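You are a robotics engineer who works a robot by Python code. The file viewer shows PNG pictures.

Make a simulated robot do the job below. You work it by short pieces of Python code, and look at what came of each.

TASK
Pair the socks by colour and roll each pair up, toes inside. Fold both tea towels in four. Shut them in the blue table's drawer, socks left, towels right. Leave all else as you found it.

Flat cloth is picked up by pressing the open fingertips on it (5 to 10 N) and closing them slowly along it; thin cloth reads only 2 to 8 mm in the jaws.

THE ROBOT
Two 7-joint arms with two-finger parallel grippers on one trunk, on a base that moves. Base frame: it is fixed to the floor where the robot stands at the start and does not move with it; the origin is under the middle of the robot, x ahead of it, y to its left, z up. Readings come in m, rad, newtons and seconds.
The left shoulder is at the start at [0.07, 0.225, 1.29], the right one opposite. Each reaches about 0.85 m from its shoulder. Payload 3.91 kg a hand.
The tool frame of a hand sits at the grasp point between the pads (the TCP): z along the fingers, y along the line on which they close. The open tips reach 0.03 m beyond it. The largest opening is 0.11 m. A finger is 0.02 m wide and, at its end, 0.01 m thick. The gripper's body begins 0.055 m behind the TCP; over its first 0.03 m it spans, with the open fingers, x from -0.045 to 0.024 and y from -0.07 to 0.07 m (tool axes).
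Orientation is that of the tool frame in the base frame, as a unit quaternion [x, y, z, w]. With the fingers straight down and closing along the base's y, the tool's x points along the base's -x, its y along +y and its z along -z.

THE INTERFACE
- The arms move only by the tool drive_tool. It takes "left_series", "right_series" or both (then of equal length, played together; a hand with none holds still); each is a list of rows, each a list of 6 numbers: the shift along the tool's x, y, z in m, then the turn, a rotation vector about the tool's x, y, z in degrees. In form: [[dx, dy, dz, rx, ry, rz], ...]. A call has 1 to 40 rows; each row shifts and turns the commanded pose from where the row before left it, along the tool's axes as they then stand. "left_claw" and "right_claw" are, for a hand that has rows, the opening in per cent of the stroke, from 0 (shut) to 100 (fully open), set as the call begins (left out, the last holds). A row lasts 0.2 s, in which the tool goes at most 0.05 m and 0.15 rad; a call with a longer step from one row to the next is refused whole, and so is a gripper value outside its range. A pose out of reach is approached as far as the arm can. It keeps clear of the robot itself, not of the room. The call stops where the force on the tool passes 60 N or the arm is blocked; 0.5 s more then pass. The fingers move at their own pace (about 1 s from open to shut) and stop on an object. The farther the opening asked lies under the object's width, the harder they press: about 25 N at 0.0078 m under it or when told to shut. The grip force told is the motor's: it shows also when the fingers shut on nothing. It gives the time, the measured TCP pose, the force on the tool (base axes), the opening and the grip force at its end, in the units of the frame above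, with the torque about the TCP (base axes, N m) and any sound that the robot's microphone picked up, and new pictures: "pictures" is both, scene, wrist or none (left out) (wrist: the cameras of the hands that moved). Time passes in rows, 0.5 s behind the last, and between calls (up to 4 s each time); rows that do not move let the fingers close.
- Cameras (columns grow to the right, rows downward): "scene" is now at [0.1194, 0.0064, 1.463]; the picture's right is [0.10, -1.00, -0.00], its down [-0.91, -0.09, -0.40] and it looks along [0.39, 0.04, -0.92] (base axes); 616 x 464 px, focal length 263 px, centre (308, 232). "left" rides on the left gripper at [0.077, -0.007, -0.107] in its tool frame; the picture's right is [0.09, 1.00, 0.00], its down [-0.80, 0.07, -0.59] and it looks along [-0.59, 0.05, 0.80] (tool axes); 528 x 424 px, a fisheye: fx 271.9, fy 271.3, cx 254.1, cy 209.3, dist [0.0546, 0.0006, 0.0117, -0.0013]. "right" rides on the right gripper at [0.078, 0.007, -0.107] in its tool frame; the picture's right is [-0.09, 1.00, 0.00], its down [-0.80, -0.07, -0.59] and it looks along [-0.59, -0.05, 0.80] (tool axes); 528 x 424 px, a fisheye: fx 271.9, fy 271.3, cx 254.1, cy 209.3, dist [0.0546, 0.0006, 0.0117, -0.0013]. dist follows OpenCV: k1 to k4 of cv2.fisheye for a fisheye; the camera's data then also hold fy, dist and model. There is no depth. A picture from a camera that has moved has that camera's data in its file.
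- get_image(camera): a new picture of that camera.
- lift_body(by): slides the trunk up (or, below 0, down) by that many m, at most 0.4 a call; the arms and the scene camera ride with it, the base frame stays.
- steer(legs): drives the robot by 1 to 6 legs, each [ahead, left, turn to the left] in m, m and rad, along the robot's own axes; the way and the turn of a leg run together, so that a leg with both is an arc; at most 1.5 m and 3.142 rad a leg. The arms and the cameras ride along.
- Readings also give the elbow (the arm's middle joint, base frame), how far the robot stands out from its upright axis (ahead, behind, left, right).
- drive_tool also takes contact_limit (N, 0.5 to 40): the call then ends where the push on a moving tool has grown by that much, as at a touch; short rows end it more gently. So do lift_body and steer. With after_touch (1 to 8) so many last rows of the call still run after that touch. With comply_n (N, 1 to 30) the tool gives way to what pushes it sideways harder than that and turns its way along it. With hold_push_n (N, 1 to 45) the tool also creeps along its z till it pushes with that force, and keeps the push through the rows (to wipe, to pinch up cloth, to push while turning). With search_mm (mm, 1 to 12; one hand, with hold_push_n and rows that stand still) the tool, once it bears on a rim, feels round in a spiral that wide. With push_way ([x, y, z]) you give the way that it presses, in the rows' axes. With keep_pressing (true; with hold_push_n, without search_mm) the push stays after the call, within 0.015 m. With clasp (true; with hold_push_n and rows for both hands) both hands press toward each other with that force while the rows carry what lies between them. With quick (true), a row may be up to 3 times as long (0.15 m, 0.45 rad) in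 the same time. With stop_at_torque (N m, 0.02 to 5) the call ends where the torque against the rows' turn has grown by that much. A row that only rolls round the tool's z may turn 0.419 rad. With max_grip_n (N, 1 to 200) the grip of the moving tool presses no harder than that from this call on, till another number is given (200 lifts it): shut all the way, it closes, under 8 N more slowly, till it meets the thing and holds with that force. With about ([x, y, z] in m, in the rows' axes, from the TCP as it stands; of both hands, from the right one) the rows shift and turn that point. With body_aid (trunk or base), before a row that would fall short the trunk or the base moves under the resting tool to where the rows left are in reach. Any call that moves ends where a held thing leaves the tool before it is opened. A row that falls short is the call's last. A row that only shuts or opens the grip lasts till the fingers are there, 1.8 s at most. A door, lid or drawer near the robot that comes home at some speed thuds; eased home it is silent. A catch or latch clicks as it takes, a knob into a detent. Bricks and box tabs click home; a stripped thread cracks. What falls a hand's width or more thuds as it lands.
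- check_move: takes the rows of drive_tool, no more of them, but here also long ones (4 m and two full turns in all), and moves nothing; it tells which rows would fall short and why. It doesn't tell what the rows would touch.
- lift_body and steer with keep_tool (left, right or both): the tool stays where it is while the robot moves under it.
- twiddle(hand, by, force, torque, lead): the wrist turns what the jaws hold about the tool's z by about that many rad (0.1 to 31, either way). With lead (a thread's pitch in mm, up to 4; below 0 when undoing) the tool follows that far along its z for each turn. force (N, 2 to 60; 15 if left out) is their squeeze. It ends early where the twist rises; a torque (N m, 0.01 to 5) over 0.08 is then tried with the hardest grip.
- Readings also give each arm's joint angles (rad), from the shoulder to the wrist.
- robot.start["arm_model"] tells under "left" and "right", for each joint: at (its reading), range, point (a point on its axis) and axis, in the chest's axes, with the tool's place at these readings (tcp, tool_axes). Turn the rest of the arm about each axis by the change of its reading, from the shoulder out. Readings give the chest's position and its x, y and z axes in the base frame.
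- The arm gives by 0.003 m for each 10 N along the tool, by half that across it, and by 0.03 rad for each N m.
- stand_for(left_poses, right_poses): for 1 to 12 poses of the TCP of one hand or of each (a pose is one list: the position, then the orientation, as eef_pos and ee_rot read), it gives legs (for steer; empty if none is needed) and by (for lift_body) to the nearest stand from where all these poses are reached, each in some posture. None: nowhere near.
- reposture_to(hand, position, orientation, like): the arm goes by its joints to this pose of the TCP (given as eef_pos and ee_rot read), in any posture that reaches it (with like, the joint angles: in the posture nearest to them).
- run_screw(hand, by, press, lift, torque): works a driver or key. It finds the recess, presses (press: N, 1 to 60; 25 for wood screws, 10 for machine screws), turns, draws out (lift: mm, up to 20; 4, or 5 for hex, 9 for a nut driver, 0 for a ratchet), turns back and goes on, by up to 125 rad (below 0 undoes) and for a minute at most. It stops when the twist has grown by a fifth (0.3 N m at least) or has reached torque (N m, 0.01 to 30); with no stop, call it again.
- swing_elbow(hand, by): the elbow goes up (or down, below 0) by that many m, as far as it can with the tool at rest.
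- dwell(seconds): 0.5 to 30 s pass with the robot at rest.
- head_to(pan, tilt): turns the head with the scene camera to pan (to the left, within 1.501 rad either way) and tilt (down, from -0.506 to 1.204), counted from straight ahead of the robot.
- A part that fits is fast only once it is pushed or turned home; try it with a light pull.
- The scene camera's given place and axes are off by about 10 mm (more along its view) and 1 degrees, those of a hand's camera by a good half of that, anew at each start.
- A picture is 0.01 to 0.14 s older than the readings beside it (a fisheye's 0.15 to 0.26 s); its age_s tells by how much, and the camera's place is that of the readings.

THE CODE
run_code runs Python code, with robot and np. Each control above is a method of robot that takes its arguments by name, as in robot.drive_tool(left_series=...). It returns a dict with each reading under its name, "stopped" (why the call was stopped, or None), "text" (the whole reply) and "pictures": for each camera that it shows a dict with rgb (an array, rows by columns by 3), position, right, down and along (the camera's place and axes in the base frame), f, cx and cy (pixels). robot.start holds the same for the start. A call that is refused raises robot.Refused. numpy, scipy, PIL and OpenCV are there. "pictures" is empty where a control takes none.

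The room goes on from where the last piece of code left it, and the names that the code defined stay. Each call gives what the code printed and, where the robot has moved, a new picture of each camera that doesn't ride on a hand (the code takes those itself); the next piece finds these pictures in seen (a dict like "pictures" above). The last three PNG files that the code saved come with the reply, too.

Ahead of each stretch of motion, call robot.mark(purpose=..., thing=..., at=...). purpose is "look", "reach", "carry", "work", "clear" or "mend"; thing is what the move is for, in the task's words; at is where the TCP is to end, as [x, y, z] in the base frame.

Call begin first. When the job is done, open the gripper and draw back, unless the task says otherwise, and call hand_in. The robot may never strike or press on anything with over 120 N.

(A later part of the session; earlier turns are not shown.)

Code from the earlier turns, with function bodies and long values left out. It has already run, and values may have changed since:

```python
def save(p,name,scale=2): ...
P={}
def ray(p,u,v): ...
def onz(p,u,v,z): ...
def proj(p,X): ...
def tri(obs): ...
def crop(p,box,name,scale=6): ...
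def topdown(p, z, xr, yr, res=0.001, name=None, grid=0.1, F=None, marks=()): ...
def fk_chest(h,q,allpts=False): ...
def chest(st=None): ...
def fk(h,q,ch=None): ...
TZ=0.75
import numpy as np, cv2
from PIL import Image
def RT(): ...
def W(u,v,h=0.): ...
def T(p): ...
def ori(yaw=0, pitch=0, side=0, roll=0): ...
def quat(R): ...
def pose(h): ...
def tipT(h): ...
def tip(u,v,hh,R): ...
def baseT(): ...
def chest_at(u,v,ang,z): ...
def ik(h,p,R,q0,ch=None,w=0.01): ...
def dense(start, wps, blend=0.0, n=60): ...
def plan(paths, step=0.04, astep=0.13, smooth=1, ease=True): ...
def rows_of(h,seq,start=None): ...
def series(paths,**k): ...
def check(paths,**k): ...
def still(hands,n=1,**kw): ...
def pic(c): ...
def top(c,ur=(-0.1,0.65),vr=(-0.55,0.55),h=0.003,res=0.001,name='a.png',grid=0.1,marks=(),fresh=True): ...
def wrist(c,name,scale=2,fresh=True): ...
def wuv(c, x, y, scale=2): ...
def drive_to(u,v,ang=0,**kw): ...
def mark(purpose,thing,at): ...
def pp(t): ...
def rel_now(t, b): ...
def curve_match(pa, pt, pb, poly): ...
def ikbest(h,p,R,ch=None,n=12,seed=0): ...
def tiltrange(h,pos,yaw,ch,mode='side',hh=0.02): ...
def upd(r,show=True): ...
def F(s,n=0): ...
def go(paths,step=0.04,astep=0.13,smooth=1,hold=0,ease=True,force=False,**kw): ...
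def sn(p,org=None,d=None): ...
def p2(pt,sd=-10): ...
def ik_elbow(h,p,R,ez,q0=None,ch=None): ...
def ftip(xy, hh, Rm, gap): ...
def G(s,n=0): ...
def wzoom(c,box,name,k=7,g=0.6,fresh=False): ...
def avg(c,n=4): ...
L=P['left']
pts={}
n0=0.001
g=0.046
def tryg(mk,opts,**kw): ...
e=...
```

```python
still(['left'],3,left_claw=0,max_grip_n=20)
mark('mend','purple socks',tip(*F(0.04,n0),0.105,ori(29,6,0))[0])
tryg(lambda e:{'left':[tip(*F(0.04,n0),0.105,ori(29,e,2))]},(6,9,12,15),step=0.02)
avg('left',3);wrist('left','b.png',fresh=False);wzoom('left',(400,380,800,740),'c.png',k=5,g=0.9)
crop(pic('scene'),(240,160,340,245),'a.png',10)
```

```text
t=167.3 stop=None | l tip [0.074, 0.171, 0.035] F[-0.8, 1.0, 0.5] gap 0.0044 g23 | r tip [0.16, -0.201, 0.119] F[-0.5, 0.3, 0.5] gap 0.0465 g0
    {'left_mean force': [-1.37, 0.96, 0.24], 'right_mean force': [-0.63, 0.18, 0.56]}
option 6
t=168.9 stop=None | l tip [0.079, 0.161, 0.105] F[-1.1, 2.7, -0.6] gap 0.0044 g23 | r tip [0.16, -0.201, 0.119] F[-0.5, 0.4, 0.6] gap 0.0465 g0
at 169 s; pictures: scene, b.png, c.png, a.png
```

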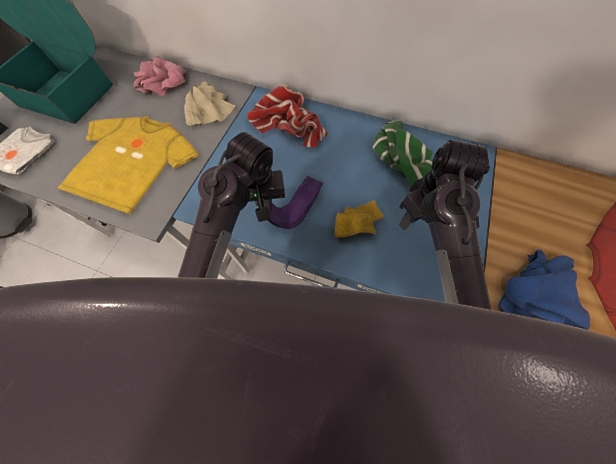

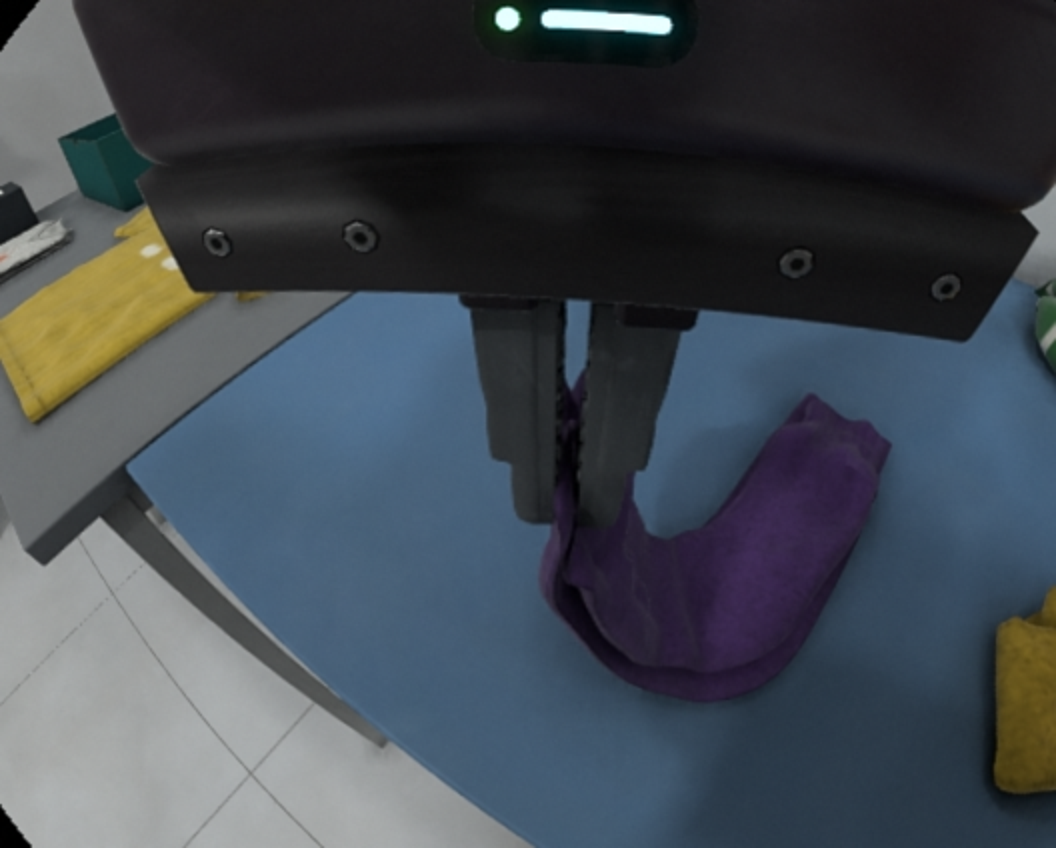

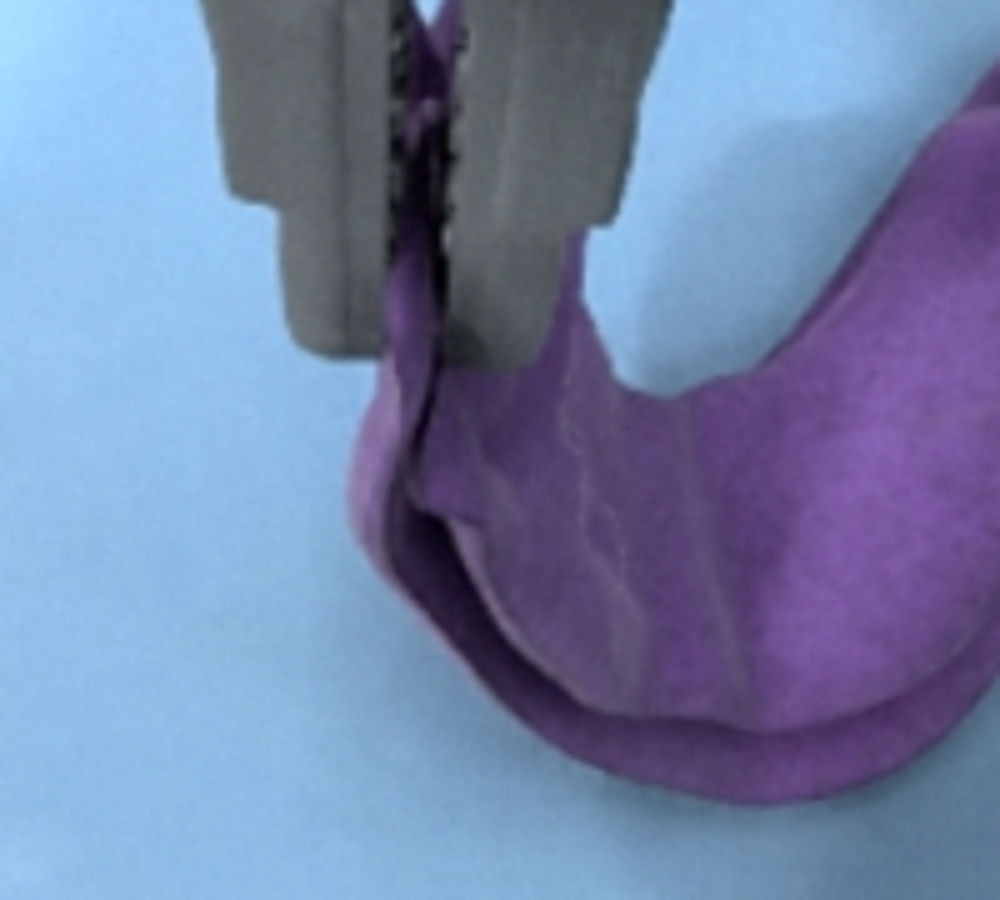

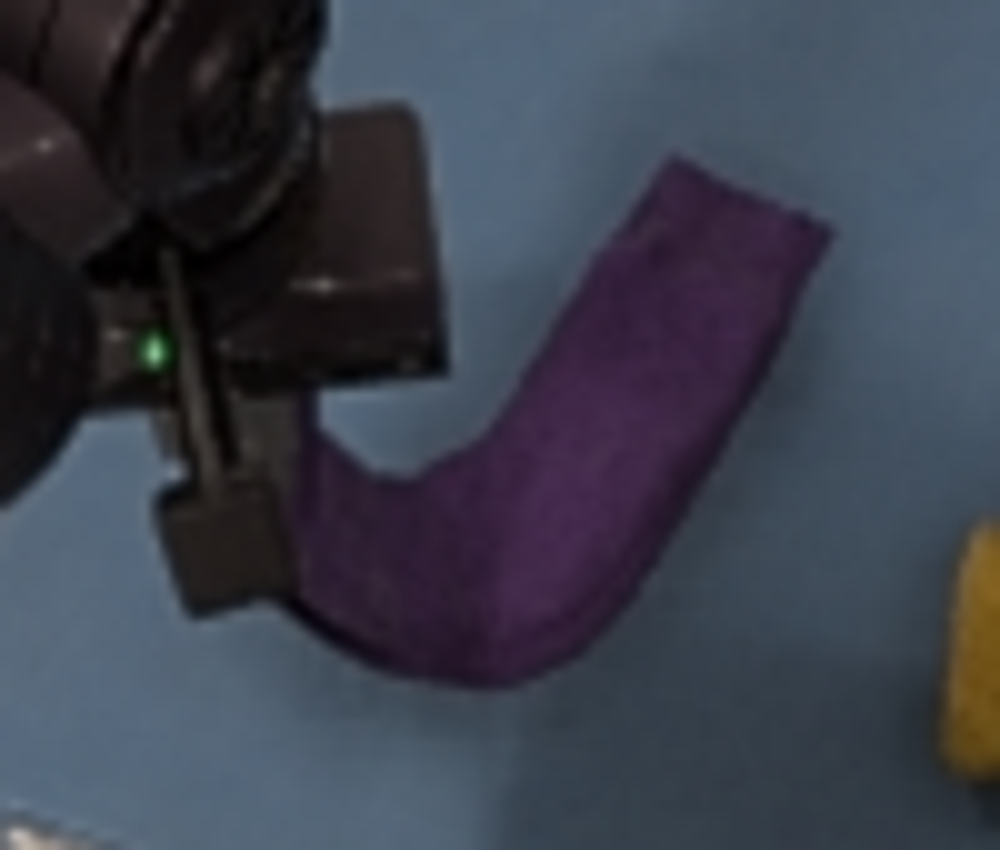

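```python
n0=0.001
mark('work','purple socks',tip(*F(0.02,n0),0.035,ori(29,2,37))[0])
tryg(lambda e:{'left':[tip(*F(0.005,n0),0.075,ori(29,e,0)),tip(*F(-0.018,n0),0.045,ori(29,e,5)),tip(*F(0.0,n0),0.046,ori(29,e/2,25)),tip(*F(0.02,n0),0.036,ori(29,e/3,38))]},(6,9,12,15),step=0.018)
avg('left',3);wrist('left','b.png',fresh=False);wzoom('left',(400,380,800,740),'c.png',k=5,g=0.9)
```

```text
option 6
t=171.6 stop=None | l tip [0.071, 0.178, 0.035] F[-0.5, 3.9, -1.8] gap 0.0044 g23 | r tip [0.16, -0.202, 0.119] F[-1.4, 1.0, 0.5] gap 0.0465 g0
at 172 s; pictures: scene, b.png, c.png
```

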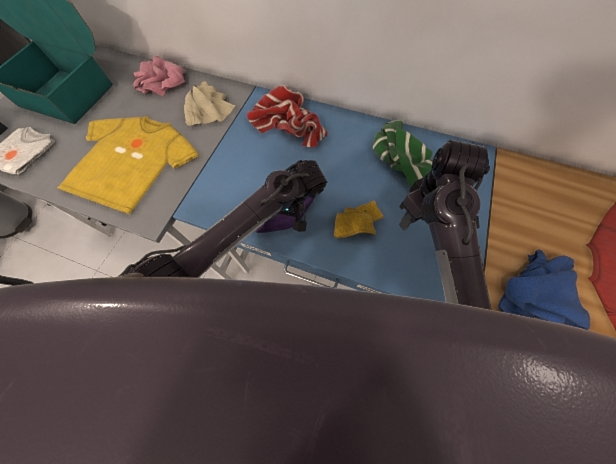

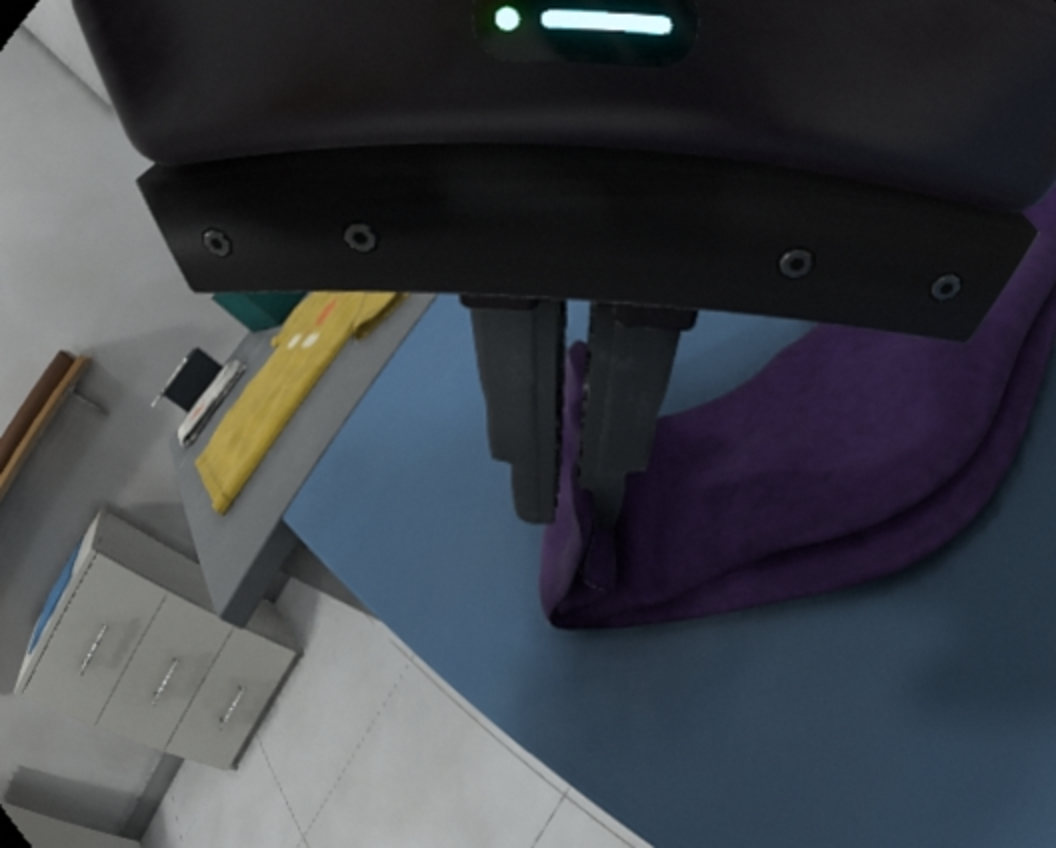

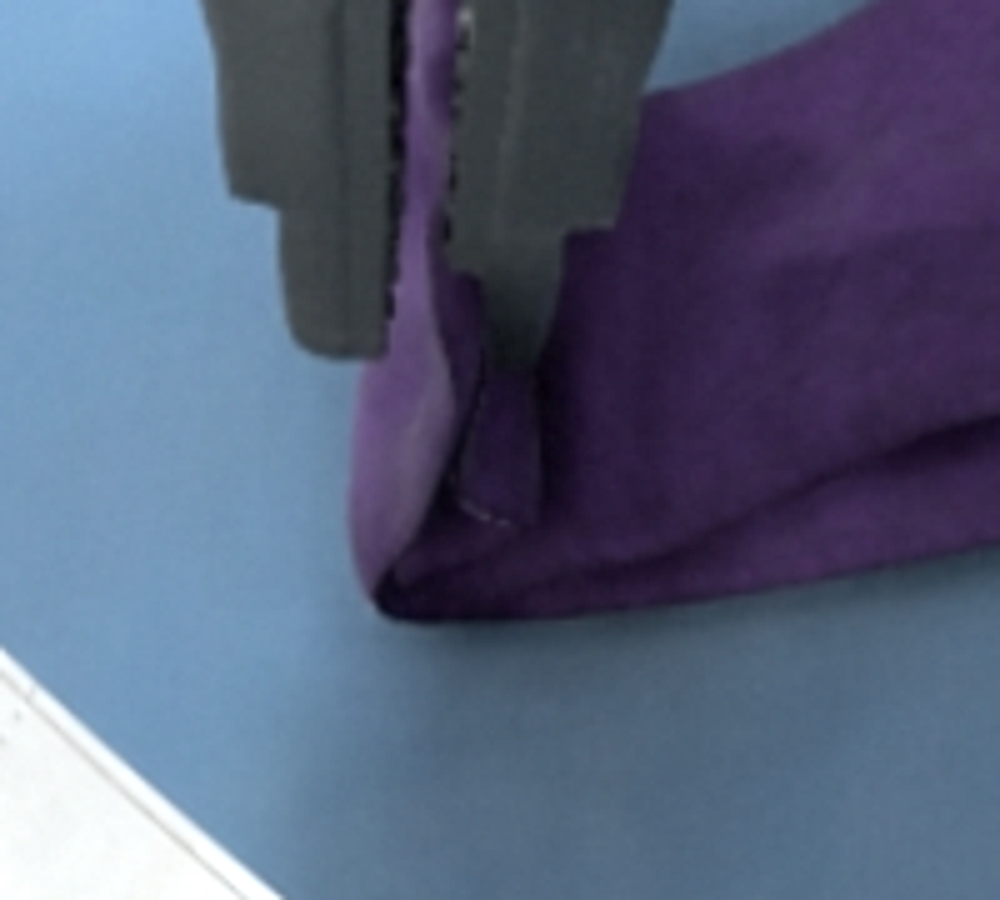

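```python
mark('work','purple socks',tip(*F(0.02,n0),0.075,ori(29,6,-5))[0])
go({'left':[tip(*F(0.027,n0),0.036,ori(29,2,38))]},step=0.01)
still(['left'],1,left_claw=16,max_grip_n=200)
tryg(lambda e:{'left':[tip(*F(0.048,n0),0.041,ori(29,2,32)),tip(*F(0.068,n0),0.041,ori(29,2,22)),tip(*F(0.065,n0),0.065,ori(29,e/2,10)),tip(*F(0.022,n0),0.078,ori(29,e,-5))]},(6,9,12),step=0.018)
avg('left',3);wrist('left','b.png',fresh=False);wzoom('left',(400,440,800,740),'c.png',k=5,g=0.9)
```

```text
t=172.3 stop=None | l tip [0.074, 0.172, 0.036] F[-0.9, 3.5, -1.6] gap 0.0044 g23 | r tip [0.16, -0.201, 0.119] F[-0.0, 0.4, 0.9] gap 0.0465 g0
t=173.5 stop=None | l tip [0.073, 0.173, 0.036] F[-1.0, 3.4, -1.7] gap 0.0174 g0 | r tip [0.16, -0.201, 0.119] F[-0.1, 0.4, 0.9] gap 0.0465 g0
    {'left_mean force': [-2.19, 2.84, -1.69], 'right_mean force': [-0.19, 0.31, 0.91]}
option 6
t=175.6 stop=None | l tip [0.071, 0.177, 0.078] F[1.5, 1.7, 1.1] gap 0.0174 g0 | r tip [0.16, -0.201, 0.119] F[-0.4, 0.1, 1.0] gap 0.0465 g0
at 176 s; pictures: scene, b.png, c.png
```

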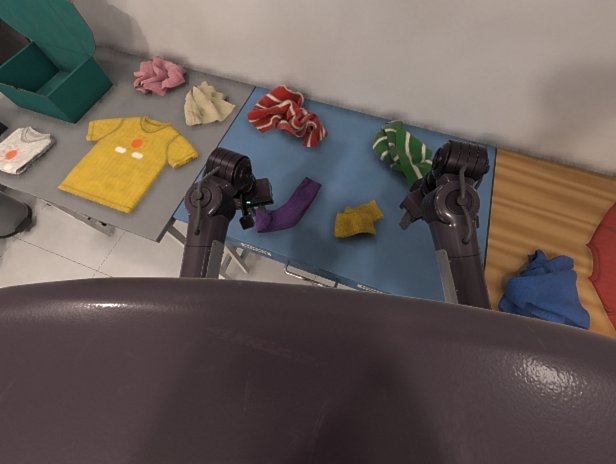

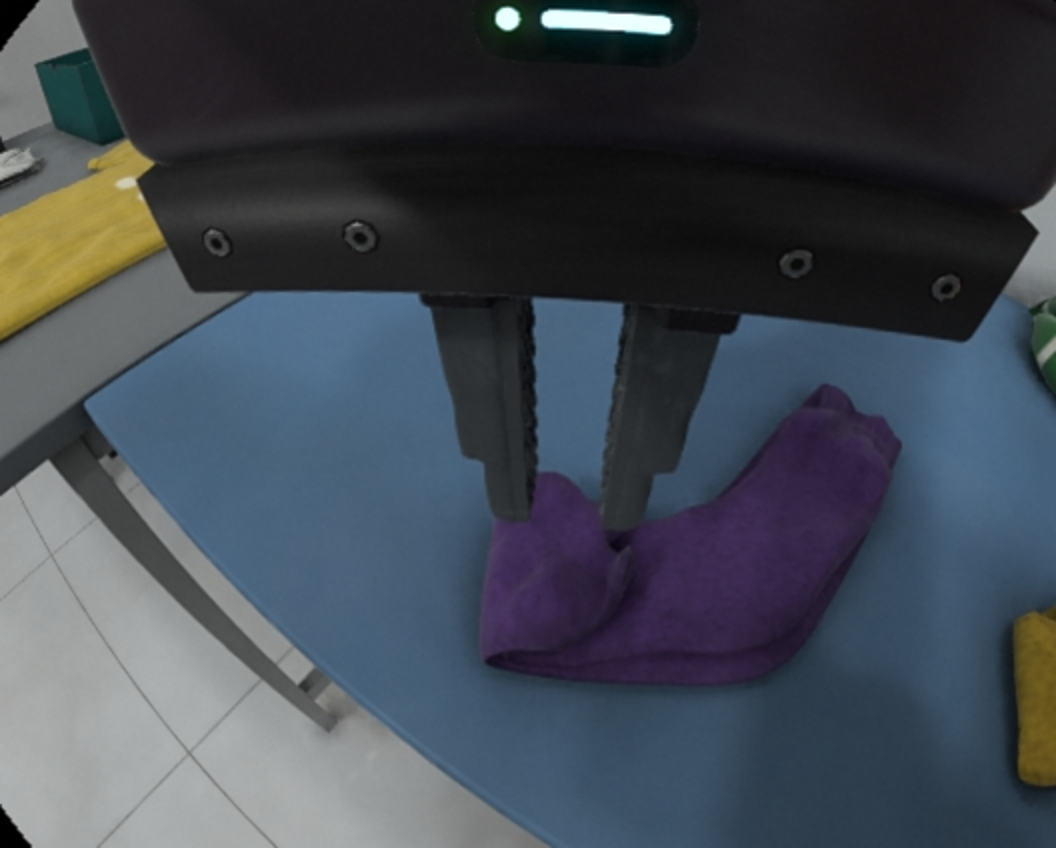

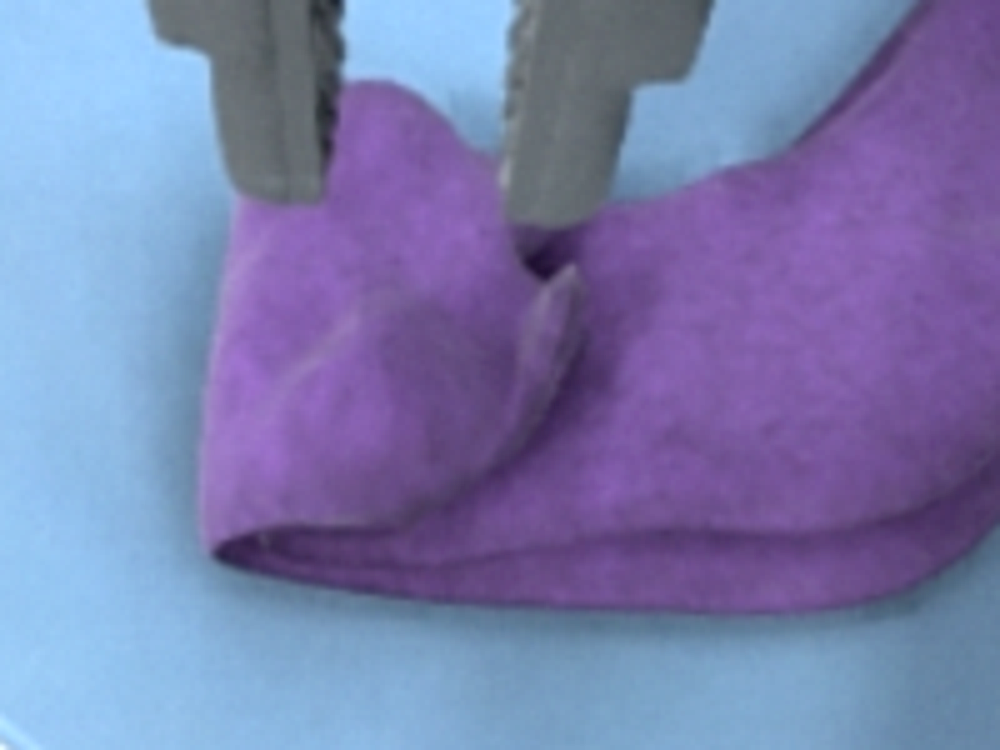

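```python
L=P['left']
for nm,a,h in [('fold near',(483,650),0.018),('fold far',(494,525),0.022),('notch',(610,545),0.035),('tip',(630,550),0.042),('near edge2',(740,682),0.012),('heel',(790,662),0.012),('far edge',(650,518),0.028),('inner corner',(722,497),0.028),('leg out',(870,530),0.014)]:
    X=T(onz(L,*wuv('left',*a),TZ+h)); print(nm,X,sn(X))
```

```text
fold near [0.0397 0.1755 0.018 ] [ 0.0086 -0.0276]
fold far [0.082  0.2021 0.022 ] [0.0049 0.0223]
notch [0.0941 0.1586 0.035 ] [0.0491 0.0125]
tip [0.0923 0.1508 0.042 ] [0.0551 0.0073]
near edge2 [0.0843 0.0891 0.012 ] [ 0.1058 -0.0288]
heel [0.1027 0.0734 0.012 ] [ 0.1283 -0.0199]
far edge [0.1187 0.1522 0.028 ] [0.0663 0.0313]
inner corner [0.147  0.1308 0.028 ] [0.0985 0.0462]
leg out [0.1874 0.0566 0.014 ] [0.183  0.0469]
at 176 s; pictures: none, as the robot has not moved
```

```python
n0=0.003; g=0.044; sp=0.043
mark('work','purple socks',ftip(F(sp,n0),0.021,ori(30,5,-10),g)[0])
_,e=tryg(lambda e:{'left':[ftip(F(sp-0.004,n0),0.052,ori(30,e+2,-10),g),ftip(F(sp,n0),0.0215,ori(30,e,-10),g)]},(3,5,7,9,12),step=0.018,left_claw=40)
wrist('left','a.png')
go({'left':[ftip(F(sp,n0),0.018,ori(30,e,1),0.028)]},left_claw=25,step=0.008)
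go({'left':[ftip(F(sp,n0),0.017,ori(30,e,10),0.011)]},left_claw=0,max_grip_n=12,step=0.008,hold=3)
wrist('left','b.png');wzoom('left',(400,380,800,680),'c.png',k=5,g=0.9)
```

```text
option 3
t=177.5 stop=None | l tip [0.073, 0.179, 0.018] F[0.1, 2.2, 0.3] gap 0.0442 g0 | r tip [0.16, -0.201, 0.119] F[-0.7, -0.1, 1.5] gap 0.0465 g0
t=178.9 stop=None | l tip [0.076, 0.171, 0.019] F[-0.5, 1.9, 0.5] gap 0.0273 g0 | r tip [0.159, -0.201, 0.12] F[-0.1, 1.4, 1.5] gap 0.0465 g0
t=180.3 stop=None | l tip [0.08, 0.164, 0.018] F[-0.9, 1.4, 0.5] gap 0.0101 g5 | r tip [0.16, -0.201, 0.119] F[0.3, 1.7, 1.6] gap 0.0465 g0
    {'left_mean force': [-1.16, 0.89, 0.71], 'right_mean force': [-0.31, 1.7, 1.49]}
at 181 s; pictures: scene, a.png, b.png, c.png
```

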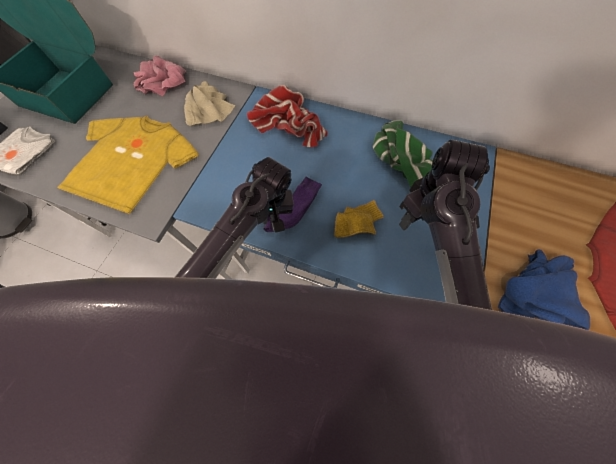

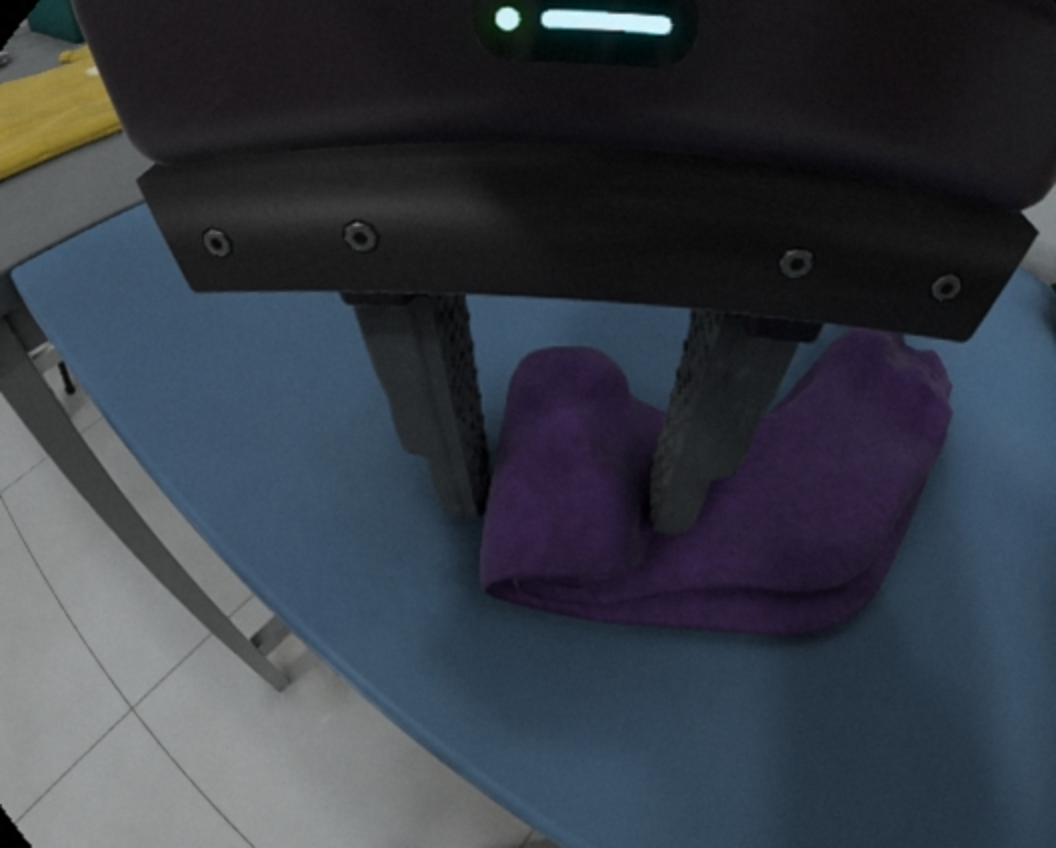

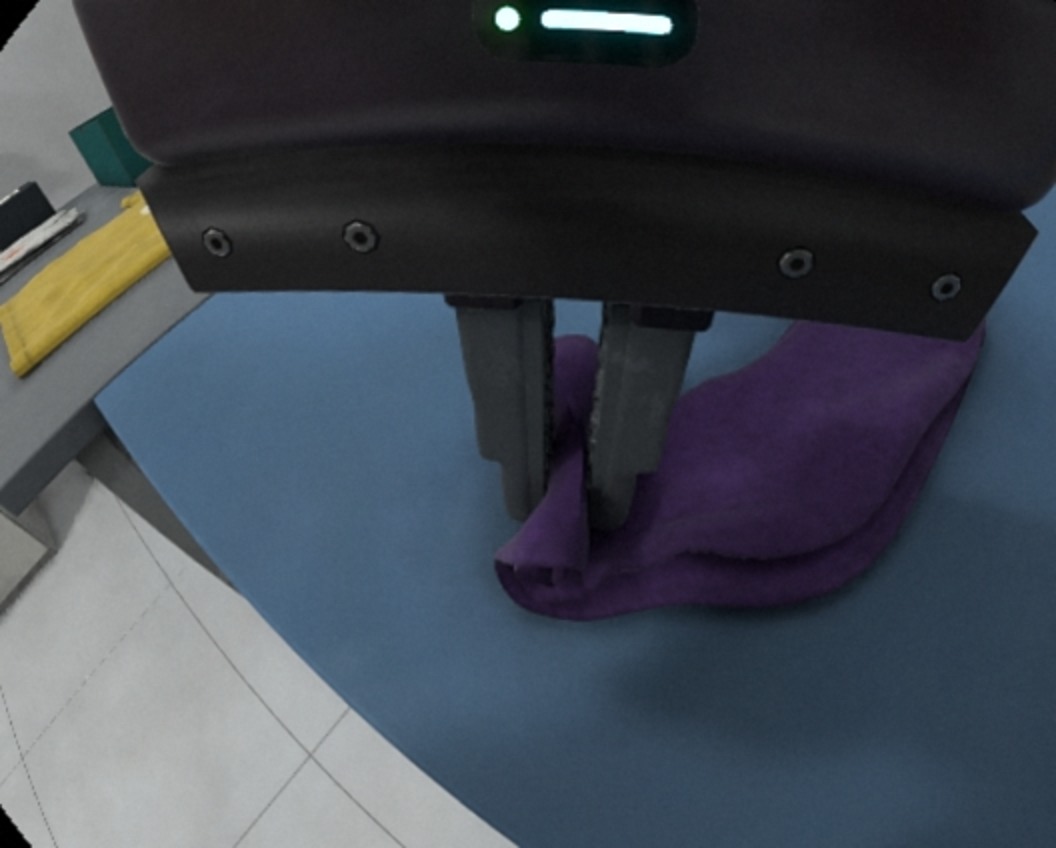

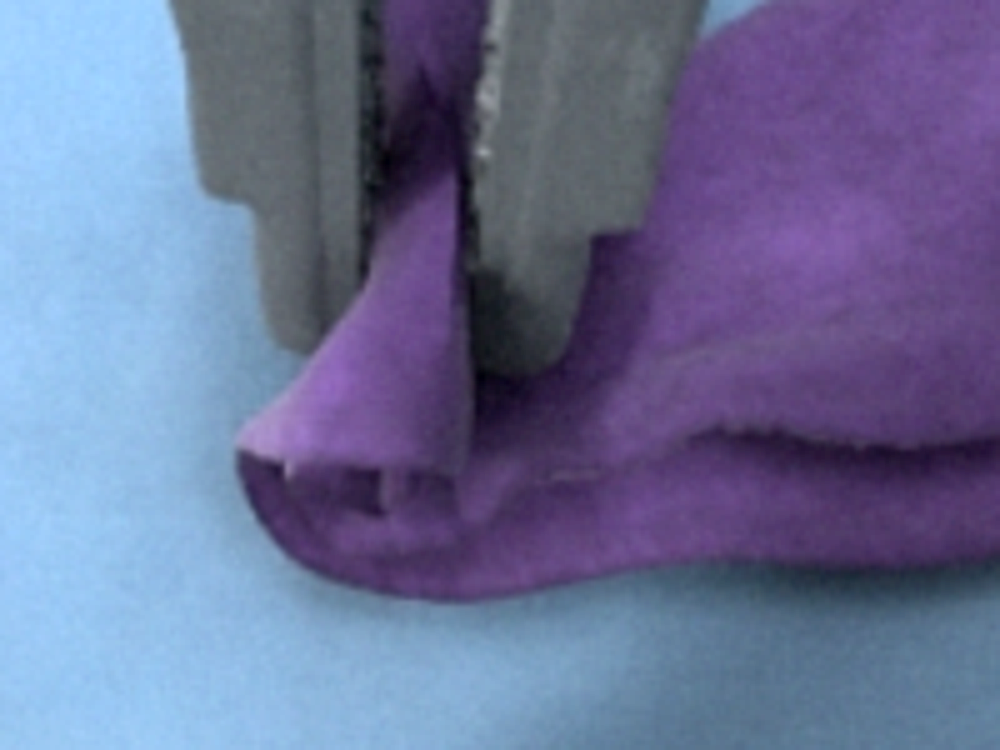

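```python
mark('work','purple socks',tip(*F(0.071,n0),0.034,ori(30,0,40))[0])
tryg(lambda t:{'left':[tip(*F(0.048,n0),0.05,ori(30,2,24)),tip(*F(0.062,n0),0.051,ori(30,0,t-2)),tip(*F(0.071,n0),0.035,ori(30,0,t))]},(43,40,37,34),step=0.018)
wrist('left','a.png')
still(['left'],1,left_claw=21,max_grip_n=200)
tryg(lambda e:{'left':[tip(*F(0.094,n0),0.049,ori(30,0,36)),tip(*F(0.112,n0),0.066,ori(31,0,26)),tip(*F(0.085,n0),0.09,ori(38,e,0))]},(5,8,11),step=0.02)
avg('left',3);wrist('left','b.png',fresh=False);wzoom('left',(400,440,800,740),'c.png',k=5,g=0.9)
```

```text
option 40
t=182.5 stop=None | l tip [0.096, 0.135, 0.035] F[0.6, 2.7, -3.0] gap 0.0086 g11 | r tip [0.16, -0.201, 0.119] F[-0.3, 2.0, 1.4] gap 0.0465 g0
t=184.3 stop=None | l tip [0.096, 0.134, 0.035] F[0.6, 2.7, -2.5] gap 0.0226 g0 | r tip [0.16, -0.202, 0.119] F[-0.3, 2.0, 1.4] gap 0.0465 g0
    {'left_mean force': [-0.51, 2.77, -2.69], 'right_mean force': [-0.95, 1.79, 1.44]}
option 5
t=187.2 stop=None | l tip [0.102, 0.123, 0.089] F[-0.6, 2.0, -0.1] gap 0.0226 g0 | r tip [0.16, -0.201, 0.119] F[-1.0, 2.4, 1.8] gap 0.0465 g0
at 187 s; pictures: scene, a.png, b.png, c.png
```

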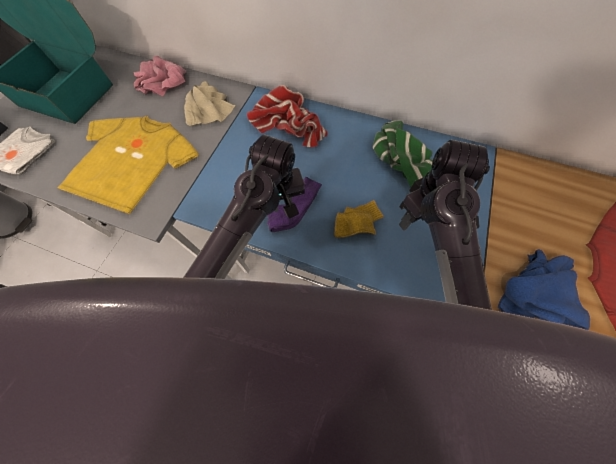

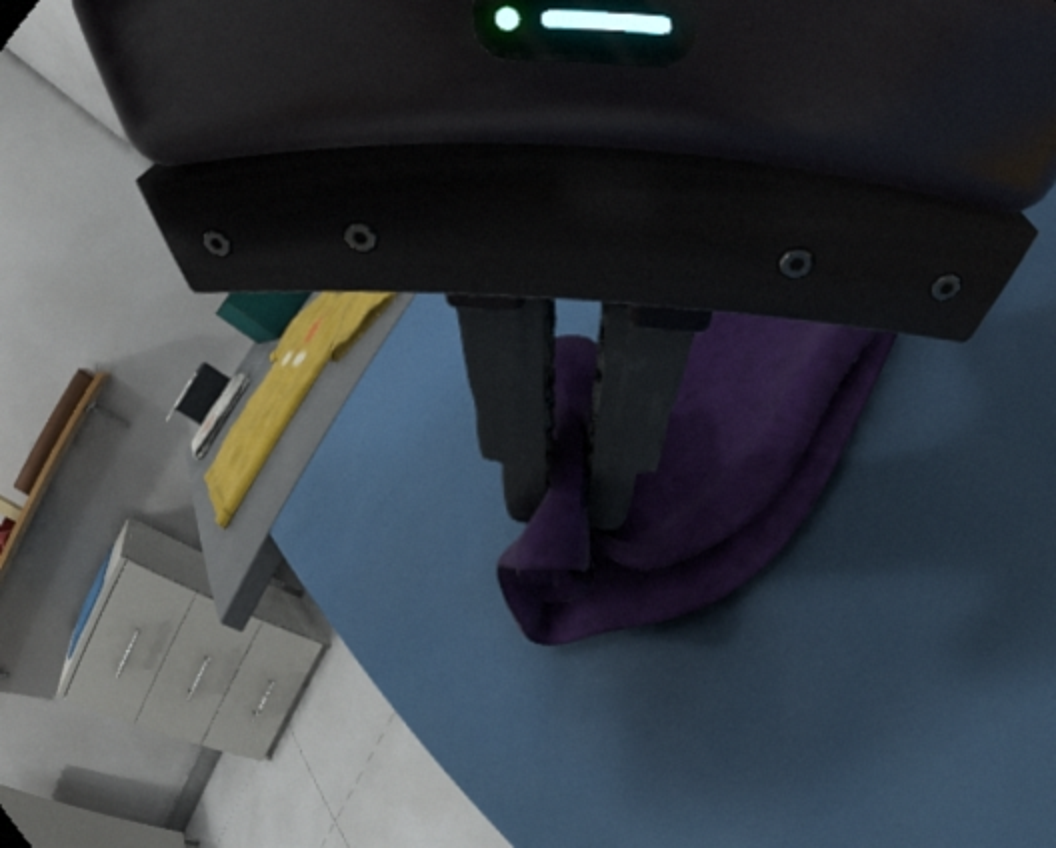

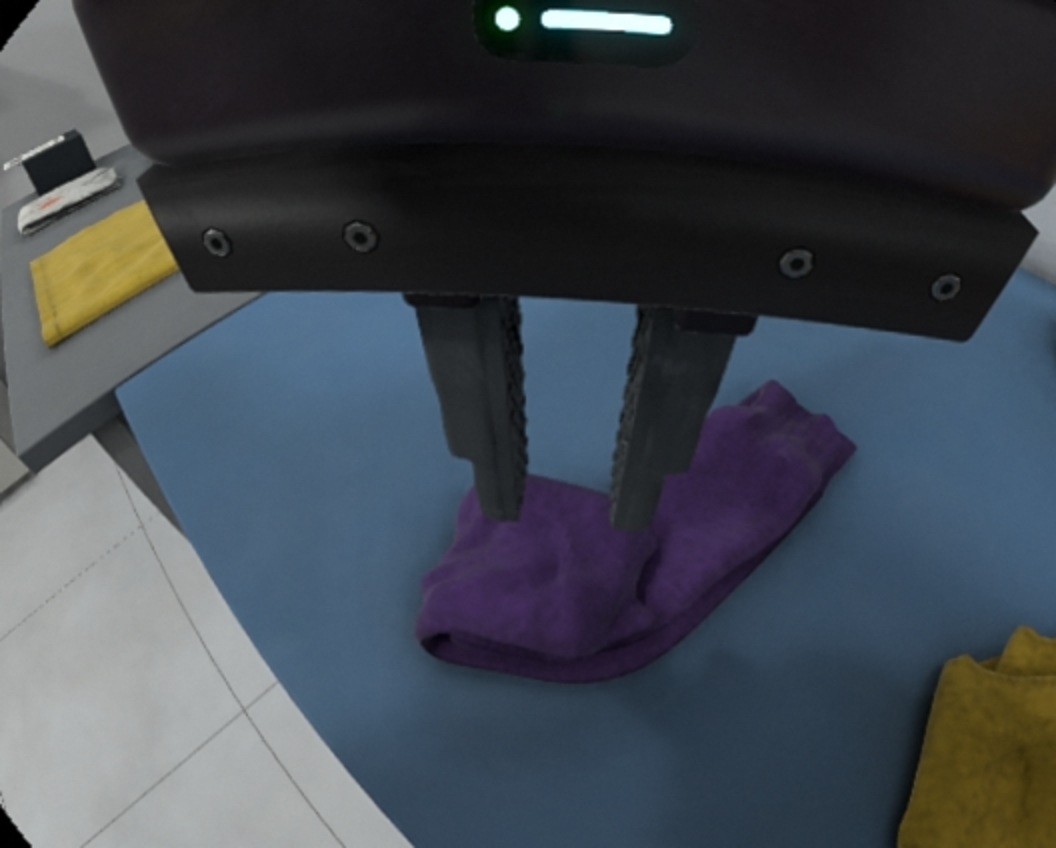

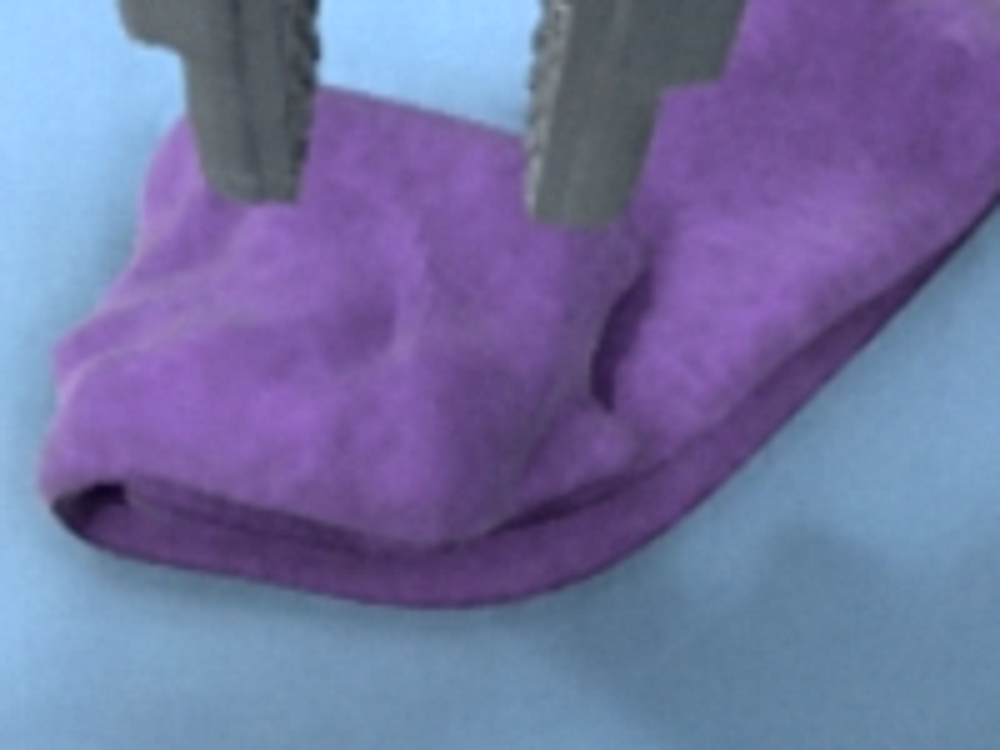

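```python
L=P['left']
for nm,a,h in [('fold near',(418,632),0.02),('fold far',(466,500),0.025),('notch',(640,580),0.03),('near prong',(655,628),0.028),('far prong',(660,540),0.03),('heel',(630,674),0.012),('heel2',(680,640),0.012),('leg out',(800,520),0.014),('cuff1',(772,381),0.022),('cuff2',(856,447),0.02)]:
    X=T(onz(L,*wuv('left',*a),TZ+h)); print(nm,X,sn(X))
im=top('left',(0.0,0.3),(0.0,0.25),h=0.028,res=0.0003,name=None,grid=0.025,fresh=False); Image.fromarray((255*(im/255.)**0.6).astype(np.uint8)).save('a.png')
```

```text
fold near [0.0564 0.1452 0.02  ] [ 0.0432 -0.027 ]
fold far [0.1091 0.1743 0.025 ] [0.0422 0.0332]
notch [0.1276 0.0956 0.03  ] [0.1204 0.0125]
near prong [0.1166 0.0795 0.028 ] [ 0.1295 -0.0048]
far prong [0.1472 0.1003 0.03  ] [0.1255 0.032 ]
heel [0.1018 0.0766 0.012 ] [ 0.125  -0.0192]
heel2 [0.1257 0.0701 0.012 ] [ 0.1421 -0.0011]
leg out [0.2096 0.0584 0.014 ] [0.1918 0.0674]
cuff1 [0.2765 0.1115 0.022 ] [0.1764 0.1515]
cuff2 [0.2677 0.0534 0.02  ] [0.2236 0.1164]
at 187 s; pictures: a.png
```

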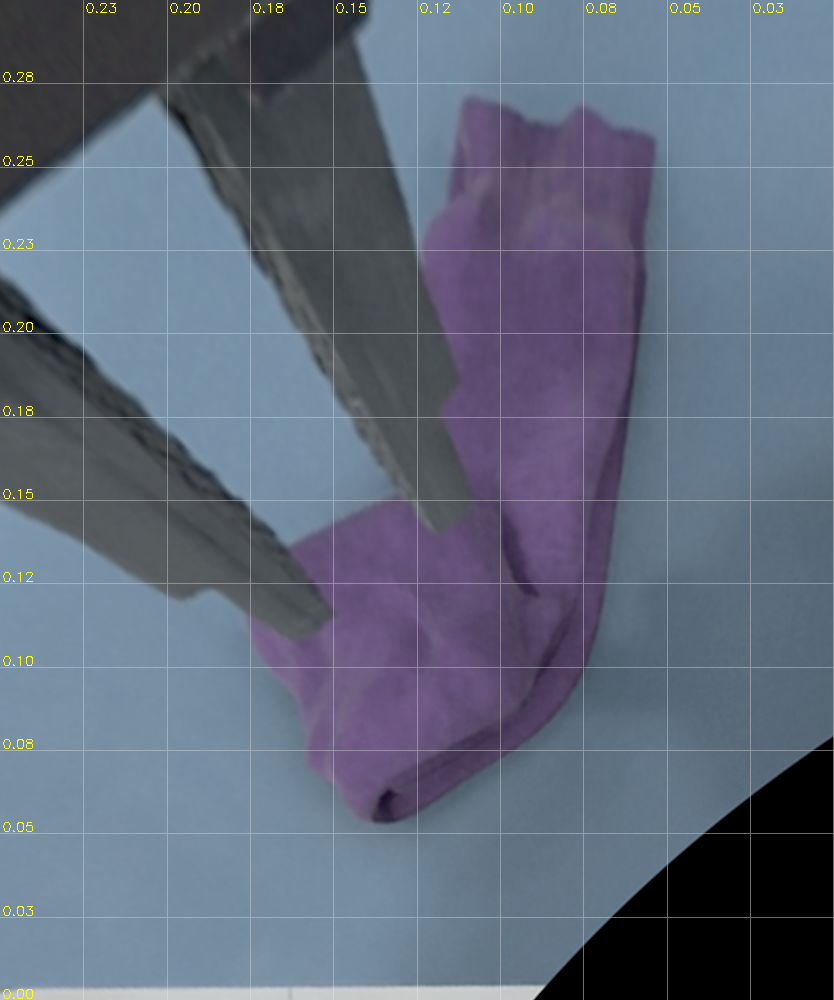

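```python
n1=0.012; Rr=ori(30,0,10)
mark('mend','purple socks',ftip(F(0.135,n1),0.0145,Rr,0.045)[0])
go({'left':[ftip(F(0.14,n1),0.06,Rr,0.0),ftip(F(0.136,n1),0.0145,Rr,0.0)]},left_claw=0,step=[0.02,0.015])
still(['left'],3,hold_push_n=6)
wrist('left','a.png')
h0=tipT('left')[2]
go({'left':[ftip(F(0.136,n1),h0-0.0003,Rr,0.022)]},left_claw=20,step=0.007,ease=False)
go({'left':[ftip(F(0.136,n1),h0-0.0003,Rr,0.044)]},left_claw=40,step=0.007,ease=False)
avg('left',3);wrist('left','b.png',fresh=False);wzoom('left',(200,340,700,680),'c.png',k=4,g=0.9)
```

```text
t=189.3 stop=None | l tip [0.135, 0.081, 0.015] F[-0.6, 1.8, -0.5] gap 0.0000 g20 | r tip [0.16, -0.202, 0.119] F[-0.9, 2.3, -0.1] gap 0.0465 g0
t=190.1 stop=None | l tip [0.135, 0.081, 0.013] F[-1.8, 0.1, 7.9] gap 0.0000 g20 | r tip [0.159, -0.202, 0.119] F[-1.3, 2.7, 0.7] gap 0.0465 g0
    {'left_mean force': [-1.49, 0.62, 4.11], 'right_mean force': [-1.9, 1.92, 0.25]}
t=191.1 stop=None | l tip [0.13, 0.091, 0.015] F[-1.9, 1.9, 9.8] gap 0.0213 g0 | r tip [0.16, -0.202, 0.119] F[-0.7, 3.0, -0.2] gap 0.0465 g0
t=192.2 stop=None | l tip [0.124, 0.1, 0.017] F[-1.6, 2.5, 9.2] gap 0.0437 g0 | r tip [0.16, -0.202, 0.119] F[-0.4, 1.7, 0.8] gap 0.0465 g0
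at 192 s; pictures: scene, a.png, b.png, c.png
```

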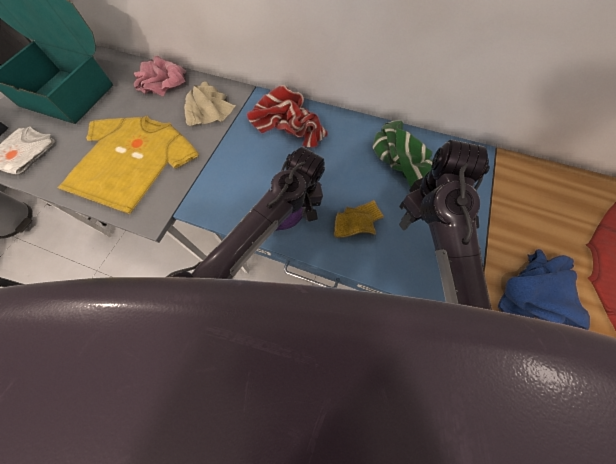

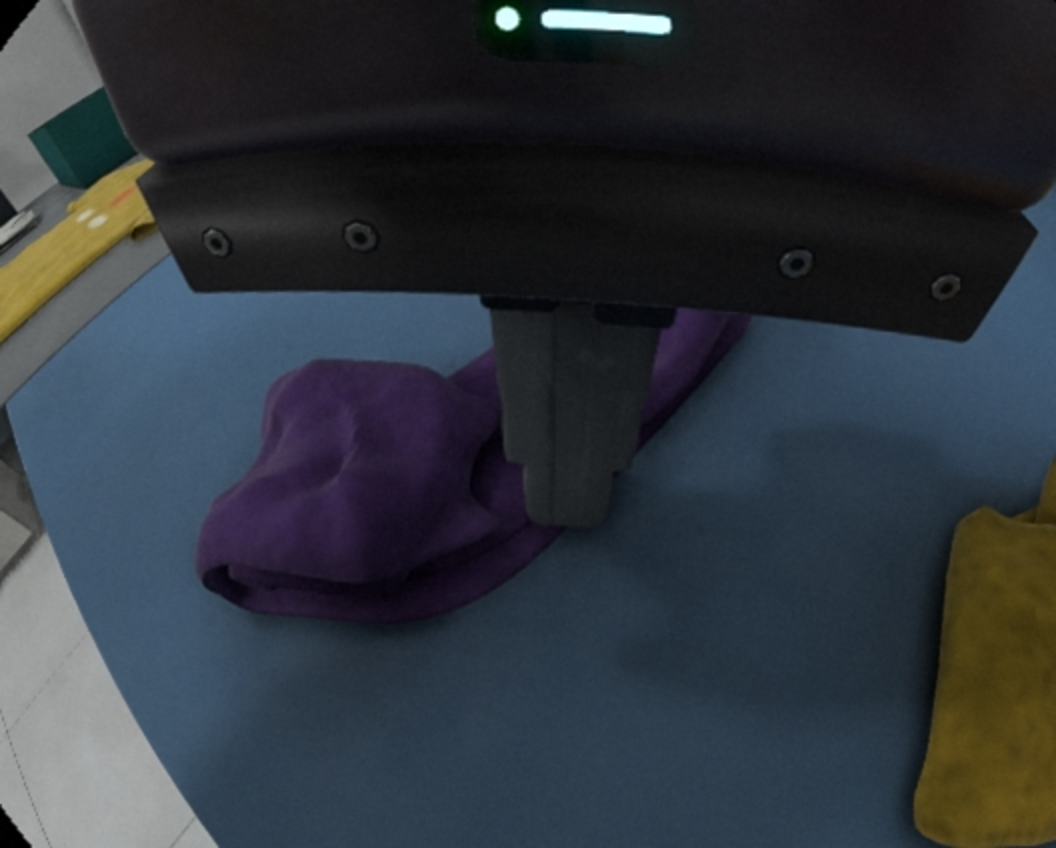

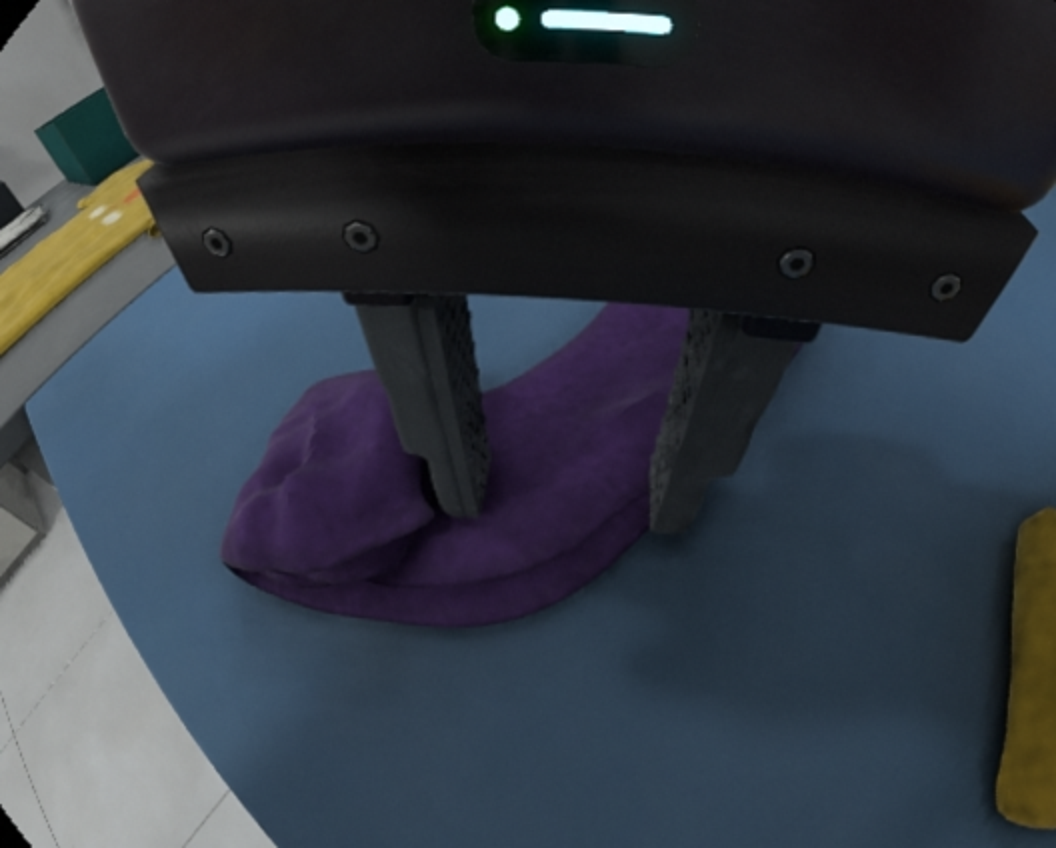

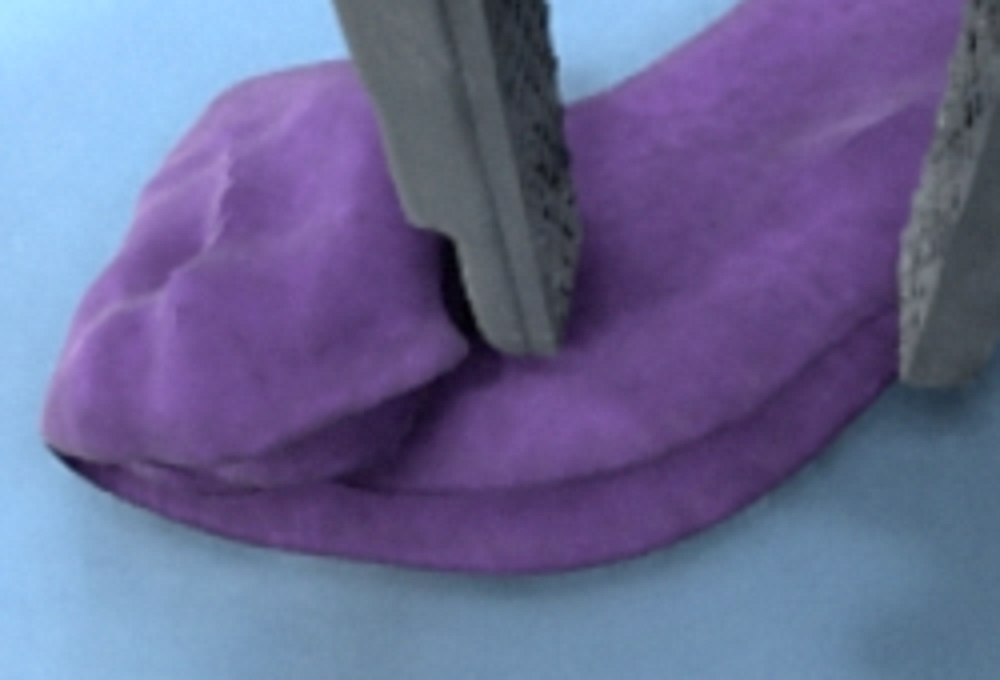

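```python
mark('work','purple socks',ftip(F(0.06,n0),0.07,ori(30,5,-9),0.044)[0])
tryg(lambda e:{'left':[tip(*F(0.117,n1),0.05,ori(30,1,8)),tip(*F(0.09,0.006),0.072,ori(30,e/2,0)),ftip(F(0.062,n0),0.072,ori(30,e,-9),0.044)]},(5,8,11),step=0.025)
avg('left',3);wrist('left','b.png',fresh=False);wzoom('left',(400,440,800,740),'c.png',k=5,g=0.9)
```

```text
option 5
t=194.1 stop=None | l tip [0.081, 0.162, 0.065] F[-1.3, 1.5, 2.0] gap 0.0445 g0 | r tip [0.16, -0.201, 0.119] F[-0.3, 2.5, 2.0] gap 0.0465 g0
at 194 s; pictures: scene, b.png, c.png
```

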